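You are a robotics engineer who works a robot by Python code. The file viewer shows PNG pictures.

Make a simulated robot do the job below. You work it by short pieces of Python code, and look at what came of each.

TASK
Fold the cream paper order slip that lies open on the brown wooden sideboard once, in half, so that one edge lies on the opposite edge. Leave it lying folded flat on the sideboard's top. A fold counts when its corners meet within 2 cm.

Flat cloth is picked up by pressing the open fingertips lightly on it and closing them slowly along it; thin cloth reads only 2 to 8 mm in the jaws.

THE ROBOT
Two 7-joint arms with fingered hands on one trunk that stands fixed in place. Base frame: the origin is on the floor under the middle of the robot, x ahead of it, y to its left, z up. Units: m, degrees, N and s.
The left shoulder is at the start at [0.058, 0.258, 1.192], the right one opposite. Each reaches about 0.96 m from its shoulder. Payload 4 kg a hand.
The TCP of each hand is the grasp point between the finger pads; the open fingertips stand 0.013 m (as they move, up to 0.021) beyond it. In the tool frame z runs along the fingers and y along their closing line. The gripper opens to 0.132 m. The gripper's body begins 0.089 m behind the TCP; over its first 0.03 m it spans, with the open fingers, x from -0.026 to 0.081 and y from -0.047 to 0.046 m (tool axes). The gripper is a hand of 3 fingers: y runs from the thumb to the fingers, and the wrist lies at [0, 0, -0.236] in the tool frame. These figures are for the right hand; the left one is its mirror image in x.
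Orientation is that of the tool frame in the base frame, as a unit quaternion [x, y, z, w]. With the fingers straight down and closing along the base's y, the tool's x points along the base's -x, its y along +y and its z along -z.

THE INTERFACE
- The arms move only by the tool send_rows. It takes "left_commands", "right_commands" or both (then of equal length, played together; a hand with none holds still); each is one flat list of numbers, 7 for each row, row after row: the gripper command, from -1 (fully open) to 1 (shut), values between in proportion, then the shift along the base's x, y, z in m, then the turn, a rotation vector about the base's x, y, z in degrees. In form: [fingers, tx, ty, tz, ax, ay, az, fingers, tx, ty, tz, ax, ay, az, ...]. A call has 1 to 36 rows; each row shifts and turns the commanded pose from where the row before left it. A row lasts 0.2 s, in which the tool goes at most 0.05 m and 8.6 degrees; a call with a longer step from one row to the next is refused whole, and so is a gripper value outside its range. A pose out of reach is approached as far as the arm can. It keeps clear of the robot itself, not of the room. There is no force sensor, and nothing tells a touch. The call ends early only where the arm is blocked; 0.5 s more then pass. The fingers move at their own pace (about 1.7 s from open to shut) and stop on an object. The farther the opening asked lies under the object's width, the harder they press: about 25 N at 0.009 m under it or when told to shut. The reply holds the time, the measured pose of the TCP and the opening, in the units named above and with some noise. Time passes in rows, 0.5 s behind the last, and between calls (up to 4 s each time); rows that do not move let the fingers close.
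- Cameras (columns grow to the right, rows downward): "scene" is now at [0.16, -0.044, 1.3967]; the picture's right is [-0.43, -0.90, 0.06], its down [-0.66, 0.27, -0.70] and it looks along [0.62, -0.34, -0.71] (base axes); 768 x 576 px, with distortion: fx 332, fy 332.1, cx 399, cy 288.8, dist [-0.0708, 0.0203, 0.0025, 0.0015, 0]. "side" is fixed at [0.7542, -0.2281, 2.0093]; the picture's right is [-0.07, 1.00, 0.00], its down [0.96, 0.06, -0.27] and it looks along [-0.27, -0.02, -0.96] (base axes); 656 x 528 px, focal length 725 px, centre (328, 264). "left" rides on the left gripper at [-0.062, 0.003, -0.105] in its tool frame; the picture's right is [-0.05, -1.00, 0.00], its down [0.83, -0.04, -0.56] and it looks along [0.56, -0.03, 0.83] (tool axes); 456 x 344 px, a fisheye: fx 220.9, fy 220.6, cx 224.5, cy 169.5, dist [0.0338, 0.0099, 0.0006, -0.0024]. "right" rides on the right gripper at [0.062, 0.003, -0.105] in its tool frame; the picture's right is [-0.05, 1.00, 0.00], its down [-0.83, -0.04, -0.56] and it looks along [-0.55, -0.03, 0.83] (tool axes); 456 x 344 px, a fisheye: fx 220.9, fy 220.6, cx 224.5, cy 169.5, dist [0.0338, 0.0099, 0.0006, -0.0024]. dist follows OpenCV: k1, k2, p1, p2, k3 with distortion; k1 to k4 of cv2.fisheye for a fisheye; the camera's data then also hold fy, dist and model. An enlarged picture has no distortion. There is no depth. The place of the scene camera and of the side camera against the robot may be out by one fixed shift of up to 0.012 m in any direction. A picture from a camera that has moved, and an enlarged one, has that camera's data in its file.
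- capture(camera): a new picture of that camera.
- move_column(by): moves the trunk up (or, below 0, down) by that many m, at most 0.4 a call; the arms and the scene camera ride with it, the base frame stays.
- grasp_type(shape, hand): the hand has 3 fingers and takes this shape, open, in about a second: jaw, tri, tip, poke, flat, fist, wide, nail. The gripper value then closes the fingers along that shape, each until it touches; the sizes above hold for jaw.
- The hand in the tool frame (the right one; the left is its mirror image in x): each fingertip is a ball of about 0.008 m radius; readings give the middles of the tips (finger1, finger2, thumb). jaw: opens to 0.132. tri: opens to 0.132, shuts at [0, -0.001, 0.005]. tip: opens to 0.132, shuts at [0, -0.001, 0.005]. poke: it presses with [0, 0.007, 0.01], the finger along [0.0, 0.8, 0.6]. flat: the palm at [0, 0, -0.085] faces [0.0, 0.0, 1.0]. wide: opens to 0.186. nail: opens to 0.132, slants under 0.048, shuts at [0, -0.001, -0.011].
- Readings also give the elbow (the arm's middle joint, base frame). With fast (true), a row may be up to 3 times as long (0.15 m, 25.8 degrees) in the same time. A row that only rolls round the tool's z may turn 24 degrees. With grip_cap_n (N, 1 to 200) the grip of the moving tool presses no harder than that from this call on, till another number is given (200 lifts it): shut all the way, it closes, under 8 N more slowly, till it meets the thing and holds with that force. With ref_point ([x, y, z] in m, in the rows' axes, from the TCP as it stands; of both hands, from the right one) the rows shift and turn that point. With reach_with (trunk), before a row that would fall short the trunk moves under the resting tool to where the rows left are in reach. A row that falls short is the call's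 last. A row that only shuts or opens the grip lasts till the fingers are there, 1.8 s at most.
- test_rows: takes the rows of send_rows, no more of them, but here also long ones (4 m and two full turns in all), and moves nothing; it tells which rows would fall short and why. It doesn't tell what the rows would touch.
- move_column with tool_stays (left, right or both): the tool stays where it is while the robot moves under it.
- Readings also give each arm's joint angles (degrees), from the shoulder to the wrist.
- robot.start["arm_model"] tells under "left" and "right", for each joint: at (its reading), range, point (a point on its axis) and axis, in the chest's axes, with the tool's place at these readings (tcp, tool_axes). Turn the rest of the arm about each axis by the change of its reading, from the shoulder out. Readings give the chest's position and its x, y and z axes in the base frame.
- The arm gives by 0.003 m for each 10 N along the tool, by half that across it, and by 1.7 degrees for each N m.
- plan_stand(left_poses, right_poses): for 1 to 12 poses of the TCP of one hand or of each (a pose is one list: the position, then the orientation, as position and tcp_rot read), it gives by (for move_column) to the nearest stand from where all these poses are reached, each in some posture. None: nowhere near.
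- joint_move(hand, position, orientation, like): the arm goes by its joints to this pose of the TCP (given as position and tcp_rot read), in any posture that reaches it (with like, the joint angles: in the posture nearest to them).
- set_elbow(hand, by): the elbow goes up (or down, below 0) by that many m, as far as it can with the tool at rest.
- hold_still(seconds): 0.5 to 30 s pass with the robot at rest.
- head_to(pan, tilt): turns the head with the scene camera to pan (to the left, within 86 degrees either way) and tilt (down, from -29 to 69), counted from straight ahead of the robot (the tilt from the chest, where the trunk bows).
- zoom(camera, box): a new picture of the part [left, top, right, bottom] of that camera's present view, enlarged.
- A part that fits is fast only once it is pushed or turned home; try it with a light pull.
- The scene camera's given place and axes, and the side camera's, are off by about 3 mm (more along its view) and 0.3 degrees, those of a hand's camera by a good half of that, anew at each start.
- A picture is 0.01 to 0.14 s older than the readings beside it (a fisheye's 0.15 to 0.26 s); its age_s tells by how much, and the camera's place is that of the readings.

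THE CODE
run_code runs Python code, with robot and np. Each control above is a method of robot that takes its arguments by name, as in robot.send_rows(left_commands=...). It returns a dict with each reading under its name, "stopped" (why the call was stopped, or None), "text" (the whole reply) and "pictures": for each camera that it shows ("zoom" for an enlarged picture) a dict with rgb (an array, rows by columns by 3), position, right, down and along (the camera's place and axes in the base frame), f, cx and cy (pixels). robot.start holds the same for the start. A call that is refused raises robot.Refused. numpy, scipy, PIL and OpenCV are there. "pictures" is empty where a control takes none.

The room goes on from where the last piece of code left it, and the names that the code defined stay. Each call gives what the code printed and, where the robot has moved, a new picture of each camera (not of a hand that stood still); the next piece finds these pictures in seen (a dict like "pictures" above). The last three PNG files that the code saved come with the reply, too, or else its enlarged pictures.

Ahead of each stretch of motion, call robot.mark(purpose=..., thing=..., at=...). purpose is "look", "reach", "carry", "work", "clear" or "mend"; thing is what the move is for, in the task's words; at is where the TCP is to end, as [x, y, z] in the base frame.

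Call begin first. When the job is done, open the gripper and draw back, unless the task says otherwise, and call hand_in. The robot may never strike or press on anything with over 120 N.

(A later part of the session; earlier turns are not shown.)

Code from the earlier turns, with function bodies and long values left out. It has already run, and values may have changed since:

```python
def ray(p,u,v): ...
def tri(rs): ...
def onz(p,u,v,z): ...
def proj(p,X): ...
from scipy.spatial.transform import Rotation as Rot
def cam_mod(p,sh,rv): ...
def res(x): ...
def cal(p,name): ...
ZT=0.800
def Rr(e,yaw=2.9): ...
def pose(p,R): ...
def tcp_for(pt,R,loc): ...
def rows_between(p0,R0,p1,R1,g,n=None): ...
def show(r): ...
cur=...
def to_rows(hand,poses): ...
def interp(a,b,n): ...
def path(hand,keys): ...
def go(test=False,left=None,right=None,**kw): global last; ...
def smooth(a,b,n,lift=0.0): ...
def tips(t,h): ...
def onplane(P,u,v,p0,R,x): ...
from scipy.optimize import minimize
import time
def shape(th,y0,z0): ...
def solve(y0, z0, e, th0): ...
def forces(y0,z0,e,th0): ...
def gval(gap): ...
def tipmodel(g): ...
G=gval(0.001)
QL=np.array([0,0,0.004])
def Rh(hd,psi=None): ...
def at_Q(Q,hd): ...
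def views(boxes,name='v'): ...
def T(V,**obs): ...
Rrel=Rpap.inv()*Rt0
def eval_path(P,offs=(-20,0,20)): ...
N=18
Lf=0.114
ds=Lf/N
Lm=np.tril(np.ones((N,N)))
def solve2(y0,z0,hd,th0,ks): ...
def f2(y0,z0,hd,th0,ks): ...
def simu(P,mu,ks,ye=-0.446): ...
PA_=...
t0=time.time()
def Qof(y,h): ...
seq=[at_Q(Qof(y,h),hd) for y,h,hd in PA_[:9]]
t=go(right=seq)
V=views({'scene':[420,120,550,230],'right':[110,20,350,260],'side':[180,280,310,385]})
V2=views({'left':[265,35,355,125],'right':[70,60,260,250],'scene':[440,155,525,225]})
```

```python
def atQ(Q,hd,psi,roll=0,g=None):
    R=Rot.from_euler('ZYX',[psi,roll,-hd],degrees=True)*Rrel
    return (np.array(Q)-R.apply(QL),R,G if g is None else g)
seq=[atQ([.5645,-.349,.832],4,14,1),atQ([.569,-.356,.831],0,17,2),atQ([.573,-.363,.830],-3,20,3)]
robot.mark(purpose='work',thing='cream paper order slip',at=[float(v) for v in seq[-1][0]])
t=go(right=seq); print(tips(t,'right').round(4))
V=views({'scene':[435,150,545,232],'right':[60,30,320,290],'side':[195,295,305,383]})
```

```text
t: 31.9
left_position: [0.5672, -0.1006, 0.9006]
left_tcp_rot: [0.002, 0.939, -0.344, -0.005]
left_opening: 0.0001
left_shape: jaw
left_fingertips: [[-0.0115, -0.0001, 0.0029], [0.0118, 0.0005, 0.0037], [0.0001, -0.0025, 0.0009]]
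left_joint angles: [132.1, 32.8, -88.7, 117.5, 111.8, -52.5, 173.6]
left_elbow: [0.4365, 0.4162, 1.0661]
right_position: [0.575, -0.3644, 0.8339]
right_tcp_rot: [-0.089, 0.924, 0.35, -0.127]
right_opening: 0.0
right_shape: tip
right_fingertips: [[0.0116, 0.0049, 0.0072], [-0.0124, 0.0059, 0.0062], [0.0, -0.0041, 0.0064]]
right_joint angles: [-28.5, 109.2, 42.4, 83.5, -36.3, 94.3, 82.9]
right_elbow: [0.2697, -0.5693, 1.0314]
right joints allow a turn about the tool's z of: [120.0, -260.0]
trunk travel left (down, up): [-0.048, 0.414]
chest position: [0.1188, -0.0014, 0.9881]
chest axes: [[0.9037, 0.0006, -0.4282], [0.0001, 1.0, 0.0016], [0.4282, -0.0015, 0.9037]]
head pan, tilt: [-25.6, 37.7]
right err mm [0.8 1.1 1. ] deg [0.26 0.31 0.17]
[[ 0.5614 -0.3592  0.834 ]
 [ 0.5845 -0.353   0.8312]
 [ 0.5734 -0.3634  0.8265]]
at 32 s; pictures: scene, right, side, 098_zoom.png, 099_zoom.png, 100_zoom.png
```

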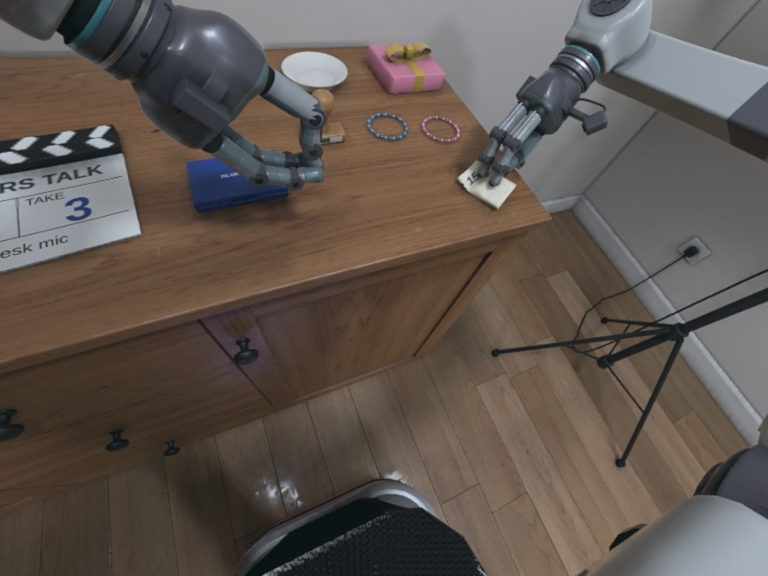

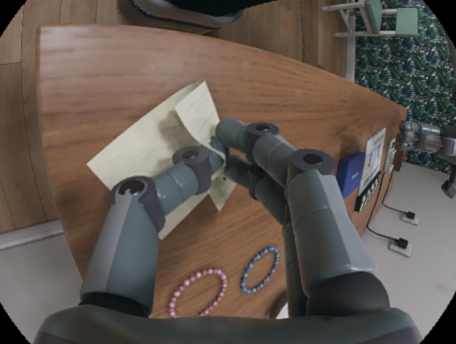

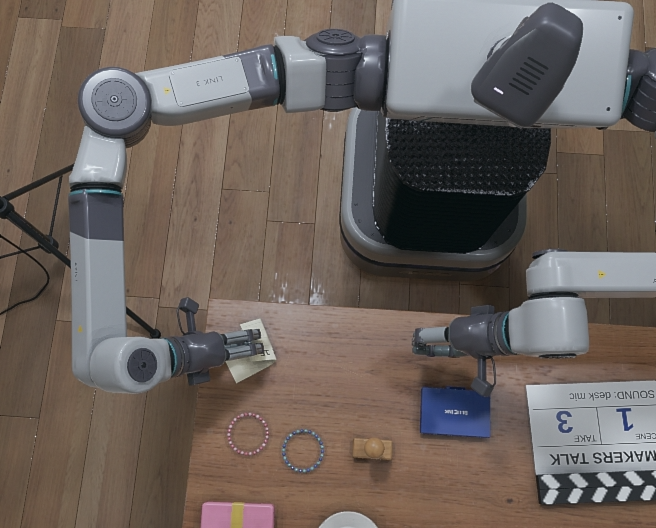

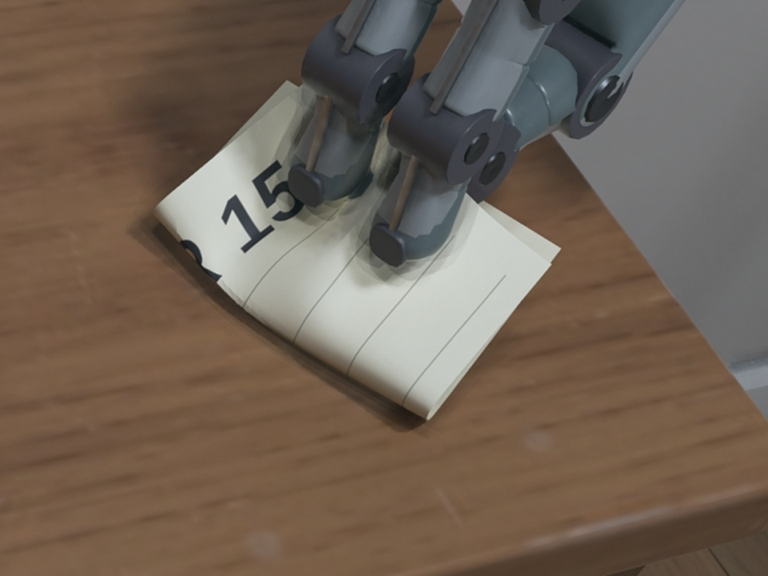

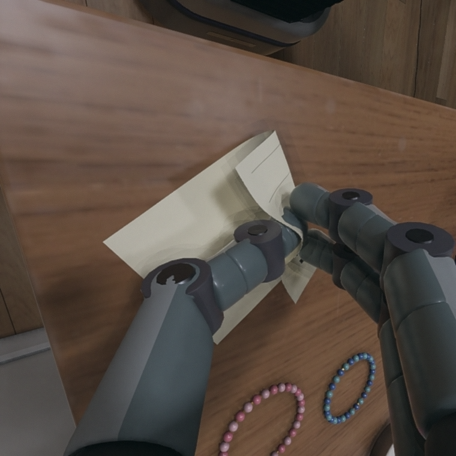

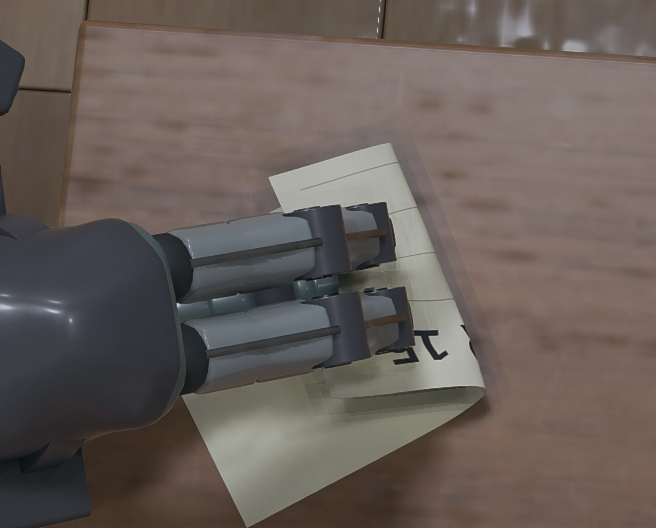

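```python
print('NL',T(V,scene=(561,248),right=(103,242)))
print('FL',T(V,side=(246.5,527),right=(215,343)),onz(V['side'],246.5,527,ZT+.001).round(4))
print('NR',T(V,scene=(551,264),right=(236,168),side=(268,177)))
print('FR',T(V,right=(296,305),side=(331,397)))
print('apex near',T(V,scene=(429,419),right=(275,130),side=(391,142)))
print('apex far',T(V,scene=(155,210),side=(485,391)))
V2=views({'left':[280,50,340,110],'right':[150,65,230,145],'scene':[450,155,520,215]})
```

```text
NL (array([ 0.5756, -0.4318,  0.7985]), [0.0002, 0.0002])
FL (array([ 0.6387, -0.3894,  0.7951]), [0.0011, 0.0011]) [ 0.6386 -0.3877  0.801 ]
NR (array([ 0.5468, -0.3898,  0.8288]), [0.0013, 0.0021, 0.0025])
FR (array([ 0.6069, -0.3651,  0.8338]), [0.0019, 0.0019])
apex near (array([ 0.53  , -0.3582,  0.8079]), [0.0009, 0.001, 0.0014])
apex far (array([ 0.5978, -0.3245,  0.8108]), [0.0003, 0.0003])
at 32 s; pictures: 102_zoom.png, 103_zoom.png, 104_zoom.png
```

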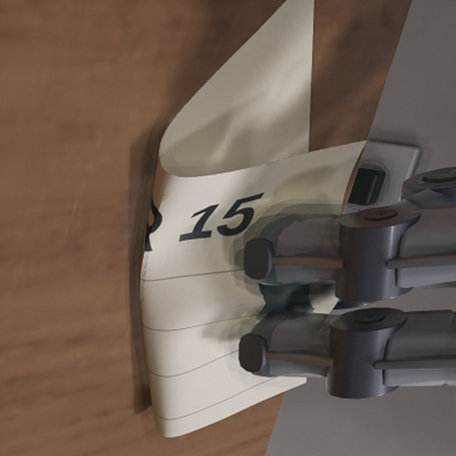

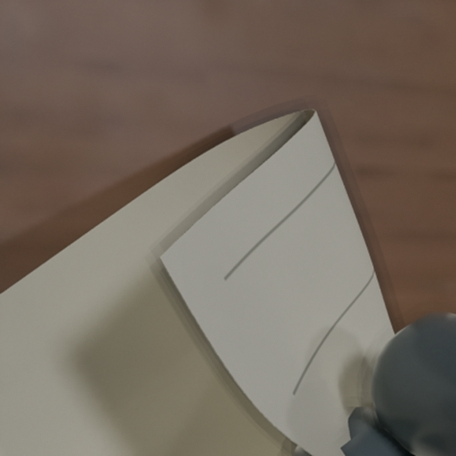

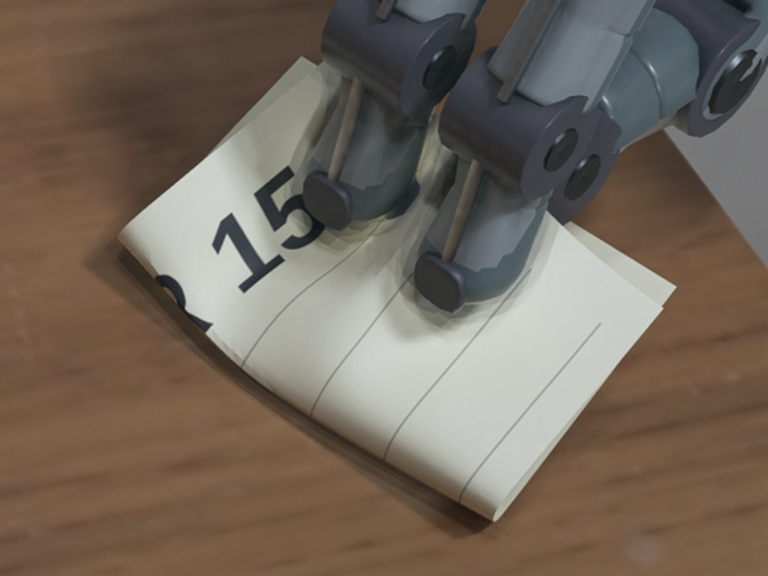

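```python
F1=np.array([0.0118,0.0005,0.0037])
RL=Rr(125,-9)
shift=np.array([-0.005,0.042,0])
hov=tcp_for(np.array([0.628,-0.3834,0.822])+shift+[0.006,0.008,0],RL,F1)
Lp=smooth(cur['left'],(hov,RL,1),9,lift=0.02)
Rp_=smooth(cur['right'],(cur['right'][0]+shift,cur['right'][1],G),6)
tt=go(test=True,left=Lp+[(hov+[-0.006,-0.008,-0.016],RL,1)],right=Rp_)
for p,R,g in Lp: print(p.round(3),(p+R.apply([-.07,0,-.105])).round(3))
for yw in (-15,-25):
    RL2=Rr(125,yw); tt=go(test=True,left=smooth(cur['left'],(hov,RL2,1),9,lift=0.02)+[(hov+[-0.006,-0.008,-0.016],RL2,1)])
```

```text
every row is in reach
left fingertips at the last pose, as now bent (base frame): [[0.645, -0.345, 0.808], [0.622, -0.341, 0.807], [0.634, -0.343, 0.81]]
right fingertips at the last pose, as now bent (base frame): [[0.556, -0.317, 0.833], [0.579, -0.311, 0.831], [0.568, -0.321, 0.826]]
[ 0.573 -0.117  0.9  ] [ 0.645 -0.052  0.981]
[ 0.581 -0.141  0.899] [ 0.653 -0.077  0.98 ]
[ 0.59  -0.17   0.895] [ 0.663 -0.108  0.977]
[ 0.599 -0.201  0.888] [ 0.674 -0.142  0.971]
[ 0.61  -0.233  0.878] [ 0.685 -0.176  0.961]
[ 0.619 -0.265  0.864] [ 0.696 -0.21   0.948]
[ 0.628 -0.293  0.849] [ 0.706 -0.241  0.934]
[ 0.636 -0.317  0.835] [ 0.714 -0.267  0.921]
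[ 0.641 -0.334  0.825] [ 0.719 -0.285  0.911]
every row is in reach
left fingertips at the last pose, as now bent (base frame): [[0.645, -0.346, 0.808], [0.622, -0.34, 0.807], [0.633, -0.343, 0.81]]
left hand would fall short: row 9 (row 9: the arm would meet the robot's body; short by 0.017 m and 1.0 degrees; no clear posture reaches the last pose from here; it does with the tool turned by [-5.0, -11.0, 9.0] degrees about the base axes; with reach_with the robot looks for a place from which the rows are in reach)
left fingertips at the last pose, as now bent (base frame): [[0.644, -0.348, 0.808], [0.622, -0.338, 0.807], [0.633, -0.343, 0.81]]
at 32 s; pictures: scene, side
```

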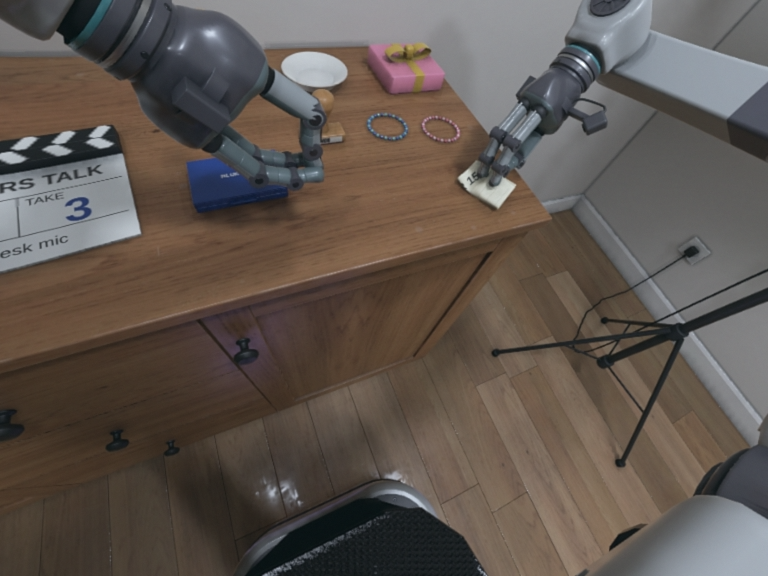

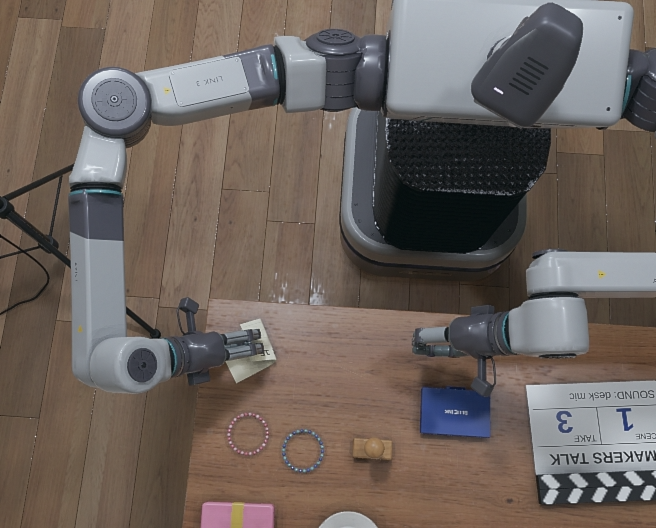

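```python
robot.mark(purpose='reach',thing='cream paper order slip',at=[float(v) for v in hov])
t=go(left=Lp,right=Rp_); print(tips(t,'left').round(4)); print(tips(t,'right').round(4))
V=views({'left':[150,60,350,260],'right':[60,30,320,290],'side':[215,295,335,391]})
```

```text
t: 34.8
left_position: [0.6385, -0.333, 0.8243]
left_tcp_rot: [0.073, 0.951, -0.3, -0.022]
left_opening: 0.0001
left_shape: jaw
left_fingertips: [[-0.0115, -0.0001, 0.0029], [0.0118, 0.0005, 0.0037], [0.0001, -0.0025, 0.0009]]
left_joint angles: [122.1, -15.3, -88.4, 59.3, 111.2, -61.3, 152.5]
left_elbow: [0.4642, 0.1353, 1.0166]
right_position: [0.5695, -0.3238, 0.833]
right_tcp_rot: [-0.089, 0.925, 0.348, -0.126]
right_opening: 0.0
right_shape: tip
right_fingertips: [[0.0116, 0.0049, 0.0072], [-0.0124, 0.0059, 0.0062], [0.0, -0.0041, 0.0064]]
right_joint angles: [-29.6, 109.8, 44.3, 89.3, -36.2, 89.7, 87.6]
right_elbow: [0.2705, -0.5675, 1.0364]
left joints allow a turn about the tool's z of: [320.0, -20.0]
right joints allow a turn about the tool's z of: [90.0, -260.0]
trunk travel left (down, up): [-0.048, 0.414]
chest position: [0.1169, -0.0025, 0.9905]
chest axes: [[0.9044, 0.0012, -0.4268], [0.0, 1.0, 0.0028], [0.4268, -0.0026, 0.9044]]
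head pan, tilt: [-25.6, 37.7]
left err mm [-2.4  0.6 -1. ] deg [-0.03 -0.11  0.26]
right err mm [ 0.3 -0.3  0.1] deg [0.02 0.17 0.15]
[[ 0.6496 -0.3365  0.822 ]
 [ 0.6266 -0.3329  0.821 ]
 [ 0.638  -0.3355  0.825 ]]
[[ 0.556  -0.3186  0.833 ]
 [ 0.579  -0.3124  0.8303]
 [ 0.5679 -0.3229  0.8256]]
at 35 s; pictures: scene, right, left, side, 110_zoom.png, 111_zoom.png, 112_zoom.png
```

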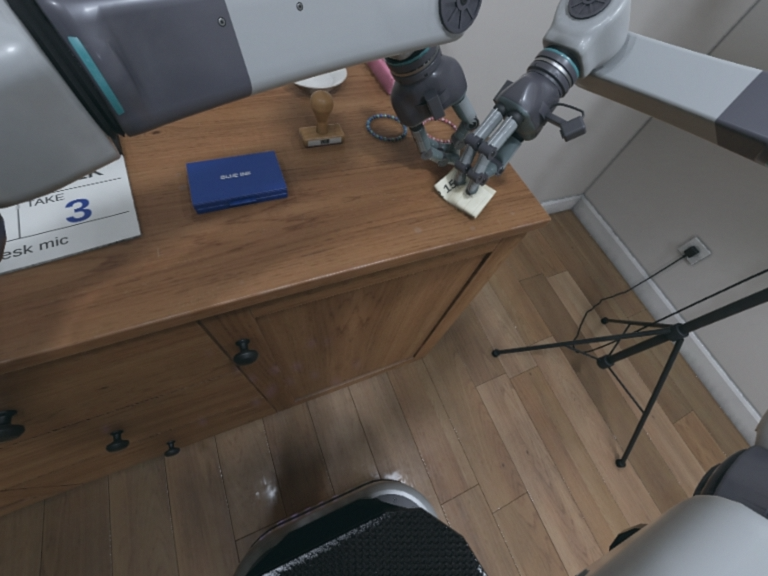

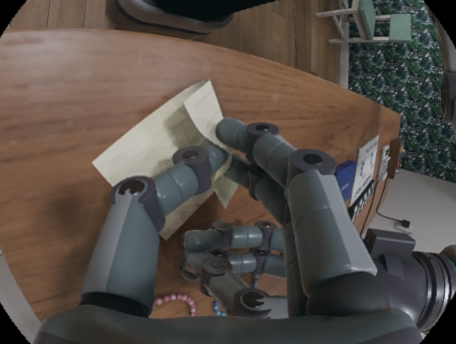

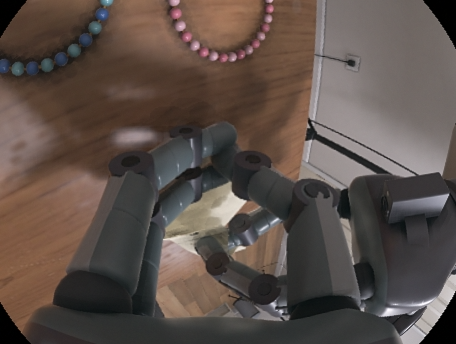

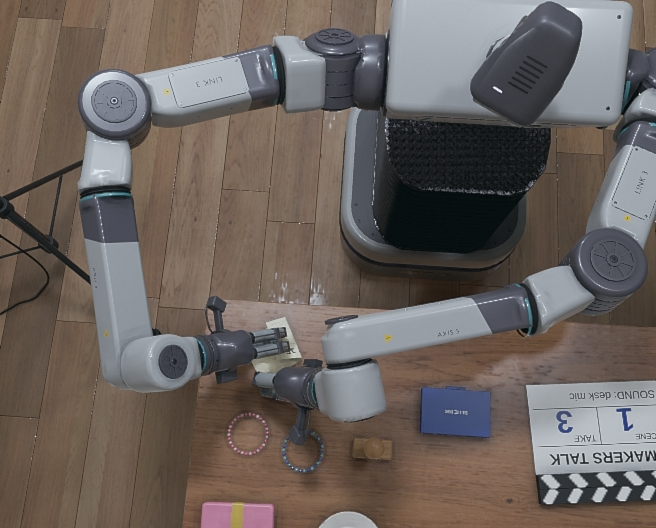

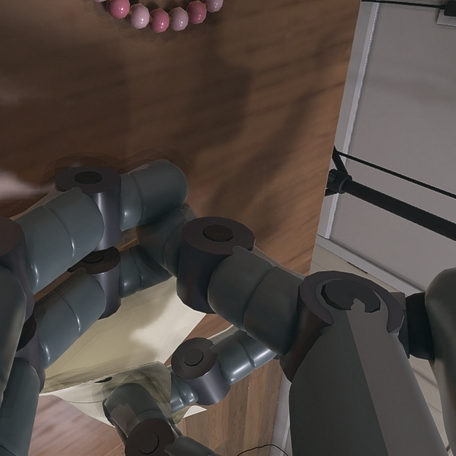

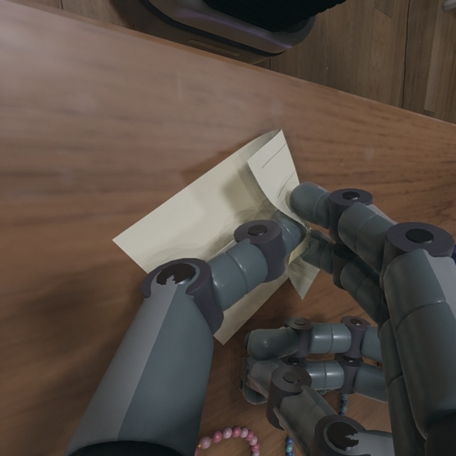

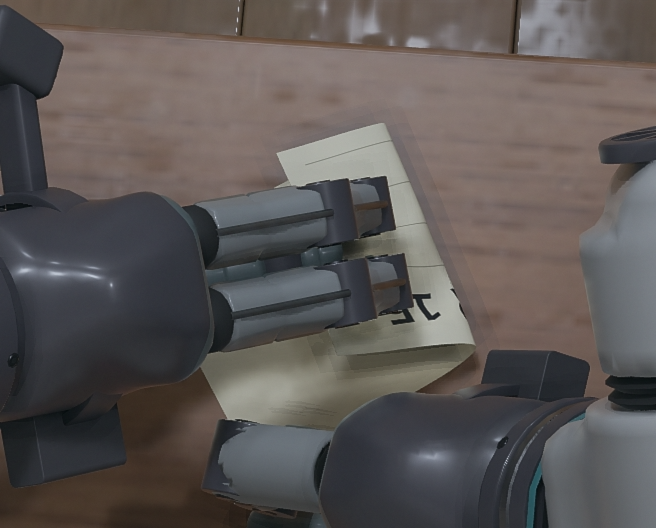

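```python
NLb=onz(V['right'],112,239,ZT+.0005);FLb=onz(V['right'],222,345,ZT+.0005);print(NLb.round(4),FLb.round(4),np.linalg.norm(NLb-FLb))
print([onz(V['side'],*u,ZT+.0005).round(4) for u in [(201,369),(227,418),(420,391)]])
print([onz(V['left'],*u,ZT+.0005).round(4) for u in [(207,313),(172,353)]])
print('NR',T(V,right=(247,162),side=(277,153)));print('FR',T(V,right=(302,300),side=(336,355)))
for X in tips(t,'left'): print(proj(V['right'],X).round(1))
```

```text
[ 0.5689 -0.3864  0.8005] [ 0.6321 -0.3466  0.8005] 0.07467569998152444
[array([ 0.6026, -0.3655,  0.8005]), array([ 0.6168, -0.3563,  0.8005]), array([ 0.6048, -0.2986,  0.8005])]
[array([ 0.5615, -0.3669,  0.8005]), array([ 0.5487, -0.3455,  0.8005])]
NR (array([ 0.5402, -0.3456,  0.8291]), [0.0003, 0.0003])
FR (array([ 0.6002, -0.3221,  0.8347]), [0.0, 0.0])
[261.7 387.1]
[266.  344.4]
[266.4 370.4]
at 35 s; pictures: none, as the robot has not moved
```

```python
p0=cur['left'][0].copy()
pin=p0+[-0.0045,-0.008,-0.0158]
robot.mark(purpose='work',thing='cream paper order slip',at=[float(v) for v in pin])
t=go(left=[(p0+[-0.0035,-0.0065,-0.007],RL,1),(p0+[-0.0045,-0.008,-0.0125],RL,1),(pin,RL,1)]); print(tips(t,'left').round(4))
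V=views({'right':[100,100,300,300]})
```

```text
t: 35.8
left_position: [0.635, -0.34, 0.8116]
left_tcp_rot: [0.073, 0.951, -0.3, -0.022]
left_opening: 0.0001
left_shape: jaw
left_fingertips: [[-0.0115, -0.0001, 0.0029], [0.0118, 0.0005, 0.0037], [0.0001, -0.0025, 0.0009]]
left_joint angles: [120.9, -16.4, -89.0, 58.8, 110.2, -60.2, 152.7]
left_elbow: [0.4626, 0.1331, 1.0095]
right_position: [0.5694, -0.3237, 0.8332]
right_tcp_rot: [-0.089, 0.925, 0.348, -0.126]
right_opening: 0.0
right_shape: tip
right_fingertips: [[0.0116, 0.0049, 0.0072], [-0.0124, 0.0059, 0.0062], [0.0, -0.0041, 0.0064]]
right_joint angles: [-29.6, 109.8, 44.3, 89.2, -36.1, 89.7, 87.6]
right_elbow: [0.2705, -0.5675, 1.0364]
left joints allow a turn about the tool's z of: [320.0, -20.0]
trunk travel left (down, up): [-0.048, 0.414]
chest position: [0.1165, -0.0024, 0.9906]
chest axes: [[0.9046, 0.0012, -0.4263], [0.0, 1.0, 0.0027], [0.4263, -0.0025, 0.9046]]
head pan, tilt: [-25.6, 37.7]
left err mm [-1.4  1.6  2.1] deg [-0.03 -0.11  0.26]
[[ 0.6461 -0.3435  0.8093]
 [ 0.6231 -0.3399  0.8083]
 [ 0.6345 -0.3425  0.8123]]
at 36 s; pictures: scene, left, side, 115_zoom.png
```

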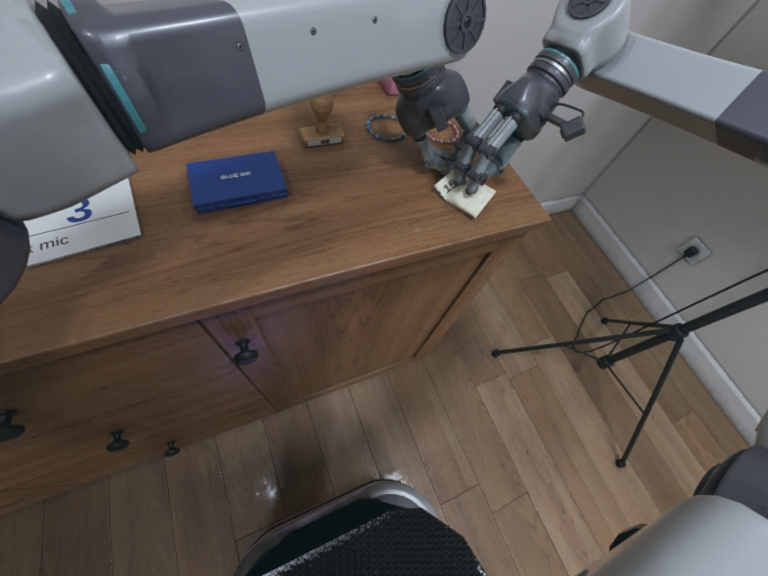

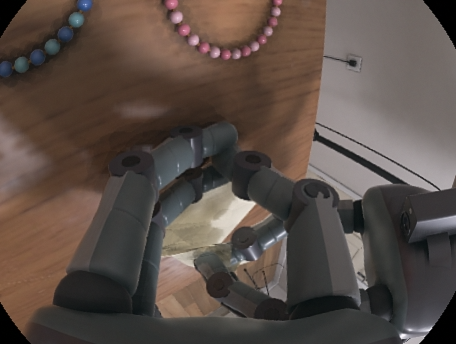

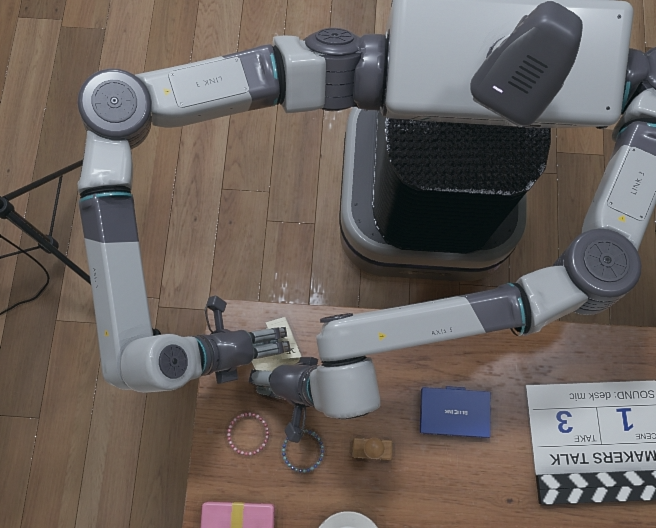

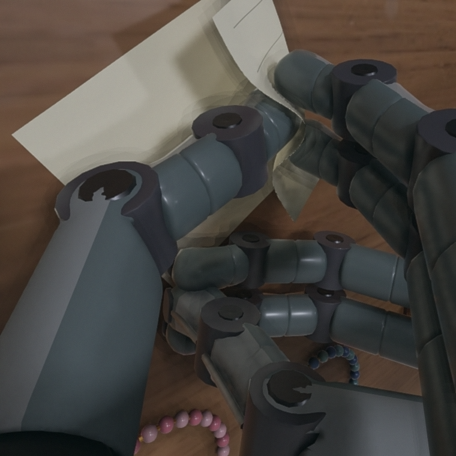

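```python
Qc=cur['right'][0]+cur['right'][1].apply(QL);print(Qc)
seq=[atQ(Qc+np.array([.0246,-.0323,0])*u+[0,0,dz],hd,psi,3) for u,dz,hd,psi in [(.12,.001,-3,21),(.28,.002,-4,22.5),(.44,.003,-5,24),(.6,.003,-6,25)]]
robot.mark(purpose='work',thing='cream paper order slip',at=[float(v) for v in seq[-1][0]])
t=go(right=seq); print(tips(t,'left').round(4)); print(tips(t,'right').round(4))
V=views({'scene':[420,140,530,222],'right':[60,30,320,290],'side':[215,295,335,391]})
```

```text
[ 0.568 -0.321  0.83 ]
t: 37.0
left_position: [0.6349, -0.3401, 0.8113]
left_tcp_rot: [0.073, 0.951, -0.3, -0.022]
left_opening: 0.0001
left_shape: jaw
left_fingertips: [[-0.0113, -0.0011, 0.0037], [0.012, -0.0018, 0.0029], [0.0001, -0.0025, 0.0009]]
left_joint angles: [120.9, -16.4, -89.0, 58.8, 110.2, -60.3, 152.7]
left_elbow: [0.4626, 0.1331, 1.0095]
right_position: [0.5833, -0.3427, 0.8353]
right_tcp_rot: [-0.129, 0.91, 0.365, -0.147]
right_opening: 0.0
right_shape: tip
right_fingertips: [[0.0116, 0.0049, 0.0072], [-0.0122, 0.0064, 0.0069], [0.0, -0.0041, 0.0064]]
right_joint angles: [-32.9, 114.2, 44.1, 80.9, -32.4, 95.6, 78.9]
right_elbow: [0.2957, -0.5589, 1.0422]
right joints allow a turn about the tool's z of: [120.0, -260.0]
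trunk travel left (down, up): [-0.048, 0.414]
chest position: [0.1169, -0.0024, 0.9905]
chest axes: [[0.9044, 0.0011, -0.4267], [0.0001, 1.0, 0.0027], [0.4267, -0.0024, 0.9044]]
head pan, tilt: [-25.6, 37.7]
right err mm [-0.9  0.2 -0.5] deg [0.01 0.04 0.3 ]
[[ 0.6456 -0.3448  0.8089]
 [ 0.6226 -0.3414  0.8099]
 [ 0.6344 -0.3426  0.812 ]]
[[ 0.5694 -0.3387  0.8358]
 [ 0.5913 -0.3297  0.8329]
 [ 0.5815 -0.3416  0.828 ]]
at 38 s; pictures: scene, right, side, 118_zoom.png, 119_zoom.png, 120_zoom.png
```

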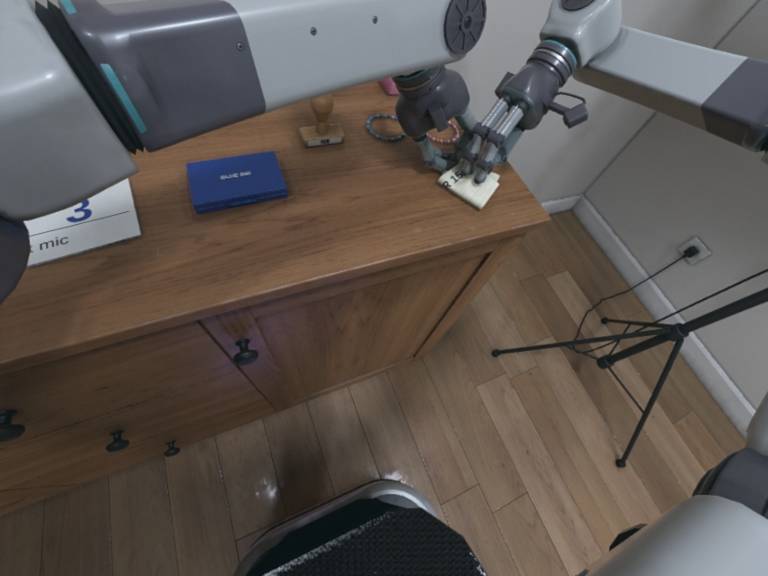

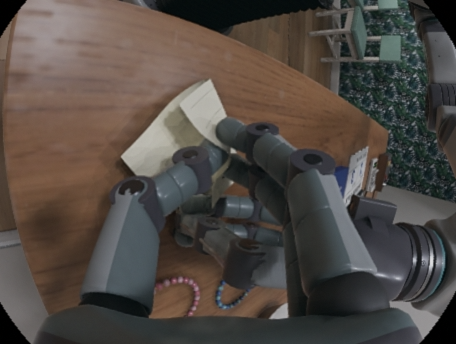

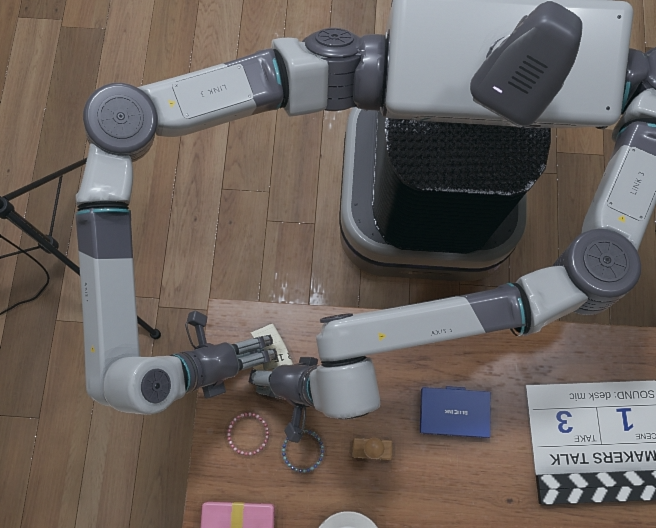

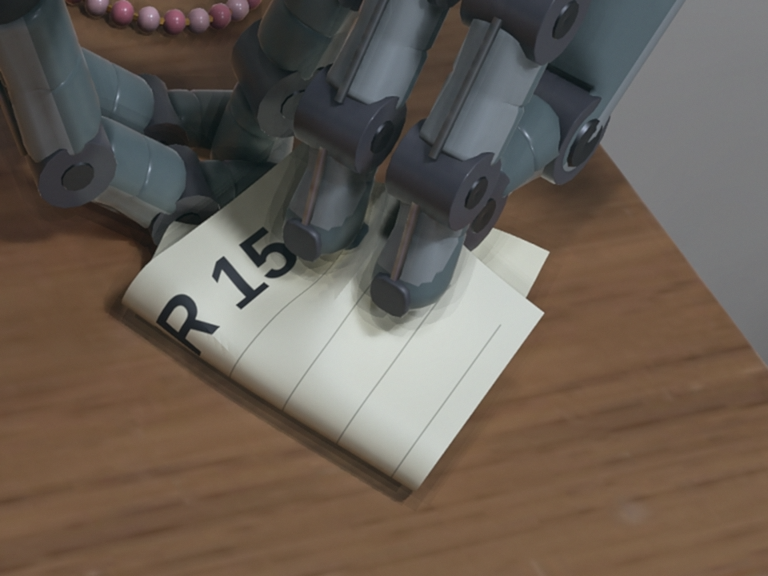

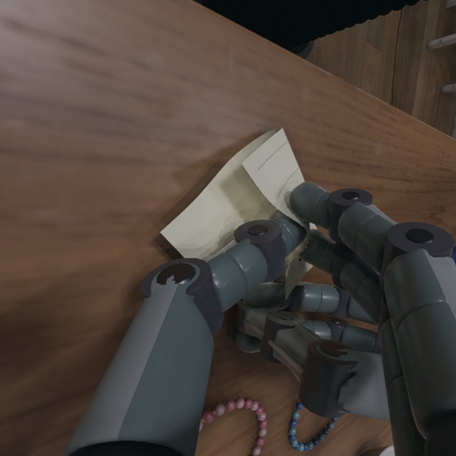

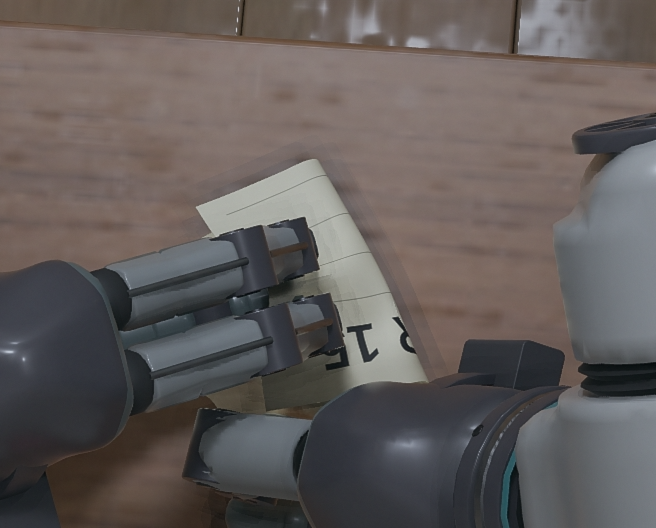

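```python
print('NL',T(V,scene=(550,252),right=(160,232)),onz(V['right'],160,232,ZT+.0005).round(4))
print('NR',T(V,right=(242,164),side=(195,207)),T(V,right=(242,164),scene=(544,314)))
print('FR',T(V,right=(286,301),side=(266,411)))
print('apex near',T(V,scene=(412,490),right=(282,128),side=(317,159)))
print('apex far scene only',onz(V['scene'],122,300,.812).round(4))
V2=views({'left':[140,150,290,300],'right':[110,65,250,205]})
```

```text
NL (array([ 0.5841, -0.394 ,  0.819 ]), [0.0001, 0.0001]) [ 0.5875 -0.3882  0.8005]
NR (array([ 0.5583, -0.3687,  0.829 ]), [0.0004, 0.0004]) (array([ 0.5586, -0.3697,  0.8302]), [0.0003, 0.0003])
FR (array([ 0.6177, -0.3421,  0.8291]), [0.0005, 0.0005])
apex near (array([ 0.5376, -0.3345,  0.808 ]), [0.0005, 0.0008, 0.0009])
apex far scene only [ 0.5984 -0.2919  0.812 ]
at 41 s; pictures: 122_zoom.png, 123_zoom.png
```

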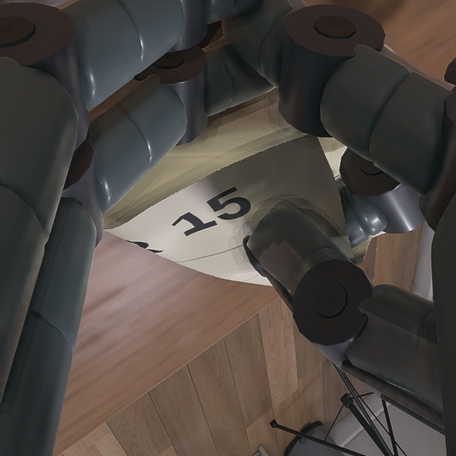

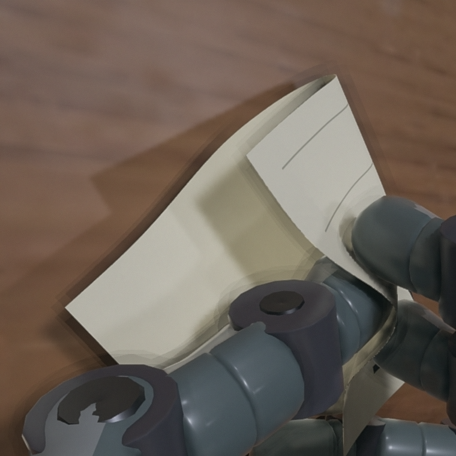

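```python
seq=[atQ(Q,hd,psi,3) for Q,hd,psi in [((.5835,-.3425,.828),-5,27),((.586,-.347,.823),-4,30),((.5895,-.353,.820),-3,34),((.5930,-.359,.8185),-3,38)]]
tt=go(test=True,right=seq)
robot.mark(purpose='work',thing='cream paper order slip',at=[float(v) for v in seq[-1][0]])
t=go(right=seq); print(tips(t,'left').round(4)); print(tips(t,'right').round(4))
V=views({'scene':[420,140,530,222],'right':[100,50,300,250],'side':[215,295,335,391]})
```

```text
every row is in reach
right fingertips at the last pose, as now bent (base frame): [[0.581, -0.359, 0.822], [0.6, -0.346, 0.818], [0.594, -0.36, 0.815]]
t: 44.1
left_position: [0.6349, -0.3401, 0.8112]
left_tcp_rot: [0.073, 0.951, -0.3, -0.022]
left_opening: 0.0001
left_shape: jaw
left_fingertips: [[-0.0113, -0.0011, 0.0037], [0.012, -0.0018, 0.0029], [0.0001, -0.0025, 0.0009]]
left_joint angles: [120.9, -16.4, -89.1, 58.8, 110.2, -60.2, 152.8]
left_elbow: [0.4626, 0.1331, 1.0095]
right_position: [0.5958, -0.361, 0.8214]
right_tcp_rot: [-0.231, 0.899, 0.327, -0.176]
right_opening: 0.0
right_shape: tip
right_fingertips: [[0.0116, 0.0049, 0.0072], [-0.0122, 0.0064, 0.0069], [0.0, -0.0041, 0.0064]]
right_joint angles: [-36.1, 121.9, 43.3, 72.3, -34.9, 102.4, 65.3]
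right_elbow: [0.3312, -0.5363, 1.0498]
right joints allow a turn about the tool's z of: [130.0, -240.0]
trunk travel left (down, up): [-0.048, 0.414]
chest position: [0.1171, -0.0023, 0.9904]
chest axes: [[0.9043, 0.001, -0.4269], [0.0001, 1.0, 0.0026], [0.4269, -0.0024, 0.9043]]
head pan, tilt: [-25.6, 37.7]
right err mm [ 0.9  0.  -0. ] deg [ 0.34  0.03 -0.17]
[[ 0.6456 -0.3448  0.8088]
 [ 0.6226 -0.3414  0.8098]
 [ 0.6344 -0.3426  0.8119]]
[[ 0.5813 -0.3602  0.8214]
 [ 0.6008 -0.3467  0.8187]
 [ 0.594  -0.3605  0.814 ]]
at 45 s; pictures: scene, right, side, 126_zoom.png, 127_zoom.png, 128_zoom.png
```

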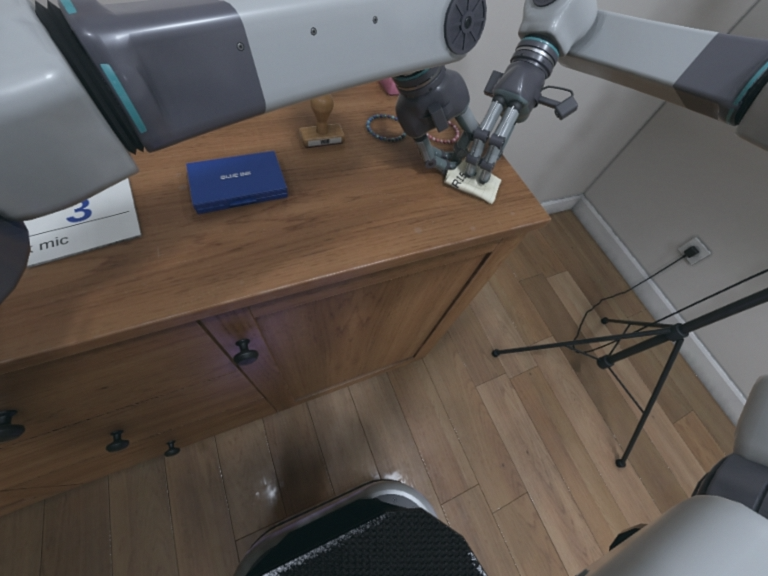

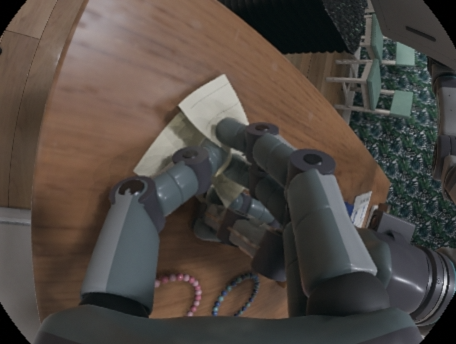

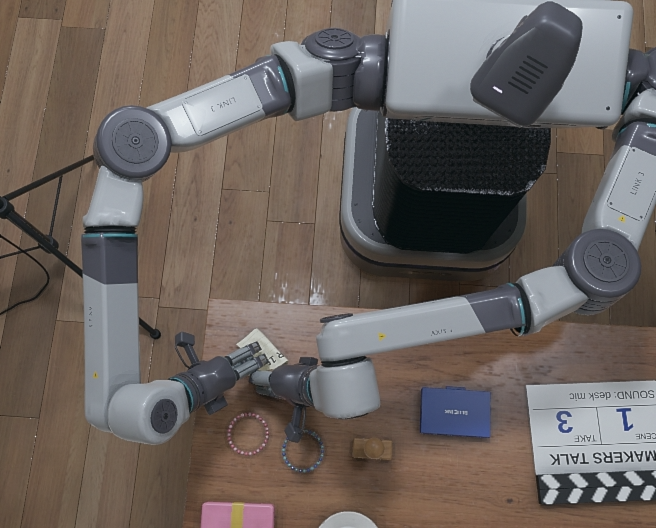

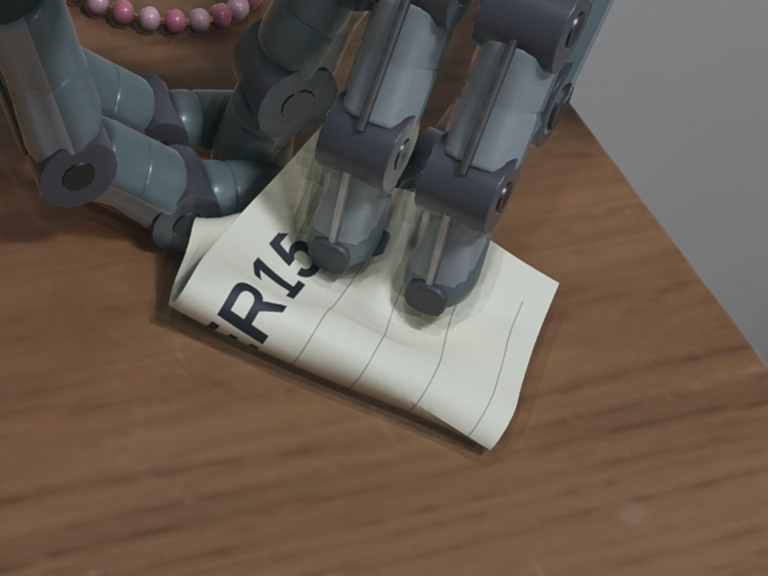

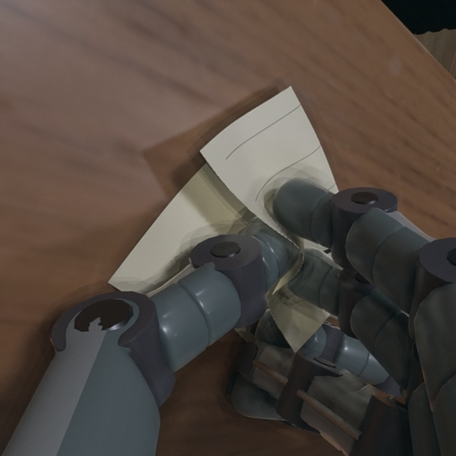

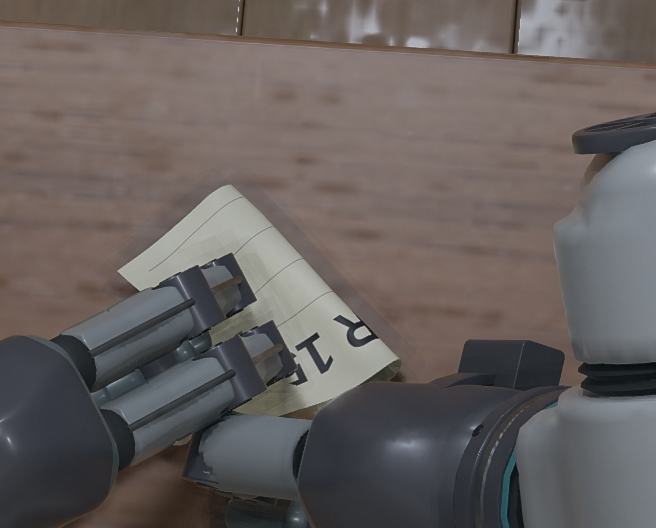

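```python
print('NL',[onz(V['right'],108,280,z).round(4) for z in (.801,.806,.812)])
print('NR',T(V,right=(200,152),side=(117,271),scene=(559,284)))
print('apex near',T(V,scene=(491,450),right=(291,86),side=(230,184)))
print('apex far',T(V,scene=(170,303),side=(400,361)))
print('bump far',onz(V['scene'],193,218,.812))
print('FR',[onz(V['right'],297,353,z).round(4) for z in (.82,.826)])
V2=views({'left':[140,150,300,310],'right':[120,110,220,210],'side':[235,345,295,393]})
```

```text
NL [array([ 0.6135, -0.4016,  0.801 ]), array([ 0.6125, -0.4035,  0.806 ]), array([ 0.6113, -0.4058,  0.812 ])]
NR (array([ 0.5767, -0.3926,  0.8164]), [0.0005, 0.0008, 0.0005])
apex near (array([ 0.5458, -0.3618,  0.8039]), [0.0001, 0.0002, 0.0002])
apex far (array([ 0.5974, -0.3046,  0.8094]), [0.0002, 0.0002])
bump far [ 0.61795539 -0.31990112  0.812     ]
FR [array([ 0.6256, -0.3449,  0.82  ]), array([ 0.6234, -0.3515,  0.826 ])]
at 48 s; pictures: 130_zoom.png, 131_zoom.png, 132_zoom.png
```

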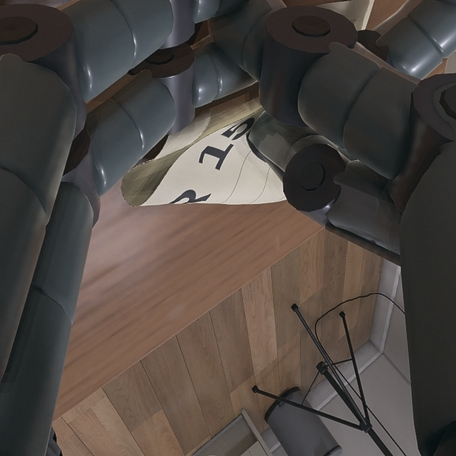

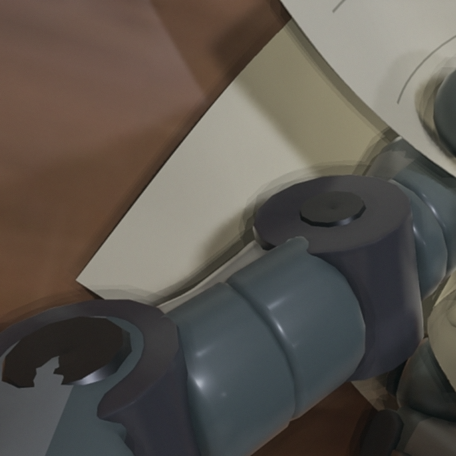

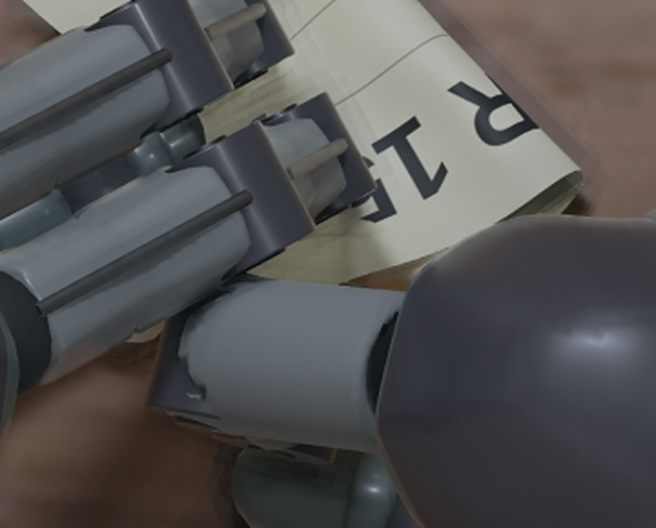

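```python
p0=cur['left'][0].copy()
Lp=[(p0+[0.001,0.0,0.006],RL,1),(p0+[0.009,0.004,0.009],RL,1),(p0+[0.012,0.016,0.018],Rr(125,-7),1),(p0+[0.004,0.04,0.035],Rr(125,-2),1),(p0+[-0.015,0.068,0.047],Rr(125,5),1),(p0+[-0.035,0.09,0.05],Rr(125,12),1)]
tt=go(test=True,left=Lp)
robot.mark(purpose='mend',thing='cream paper order slip',at=[float(v) for v in Lp[-1][0]])
t=go(left=Lp)
V=views({'scene':[425,140,525,215],'right':[100,50,300,250],'side':[215,305,315,385]})
```

```text
every row is in reach
left fingertips at the last pose, as now bent (base frame): [[0.613, -0.252, 0.857], [0.589, -0.256, 0.858], [0.601, -0.253, 0.86]]
t: 52.3
left_position: [0.5995, -0.2509, 0.8588]
left_tcp_rot: [-0.101, 0.947, -0.304, 0.033]
left_opening: 0.0001
left_shape: jaw
left_fingertips: [[-0.0116, -0.0002, 0.0025], [0.0116, 0.0001, 0.0024], [0.0001, -0.0025, 0.0009]]
left_joint angles: [161.4, -6.8, -119.4, 93.3, 145.4, -27.3, 173.1]
left_elbow: [0.3889, 0.1901, 1.2073]
right_position: [0.5973, -0.3598, 0.8222]
right_tcp_rot: [-0.231, 0.899, 0.327, -0.177]
right_opening: 0.0
right_shape: tip
right_fingertips: [[0.0116, 0.0049, 0.0072], [-0.0122, 0.0064, 0.0069], [0.0, -0.0041, 0.0064]]
right_joint angles: [-36.7, 122.0, 44.0, 72.0, -35.2, 102.5, 65.5]
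right_elbow: [0.3364, -0.5329, 1.051]
left joints allow a turn about the tool's z of: [360.0, -10.0]
trunk travel left (down, up): [-0.048, 0.414]
chest position: [0.1166, -0.0022, 0.9908]
chest axes: [[0.9046, 0.0012, -0.4262], [-0.0001, 1.0, 0.0025], [0.4262, -0.0022, 0.9046]]
head pan, tilt: [-25.6, 37.7]
left err mm [-1.9  0.7 -0.7] deg [-0.57 -0.19  0.2 ]
at 53 s; pictures: scene, left, side, 135_zoom.png, 136_zoom.png, 137_zoom.png
```

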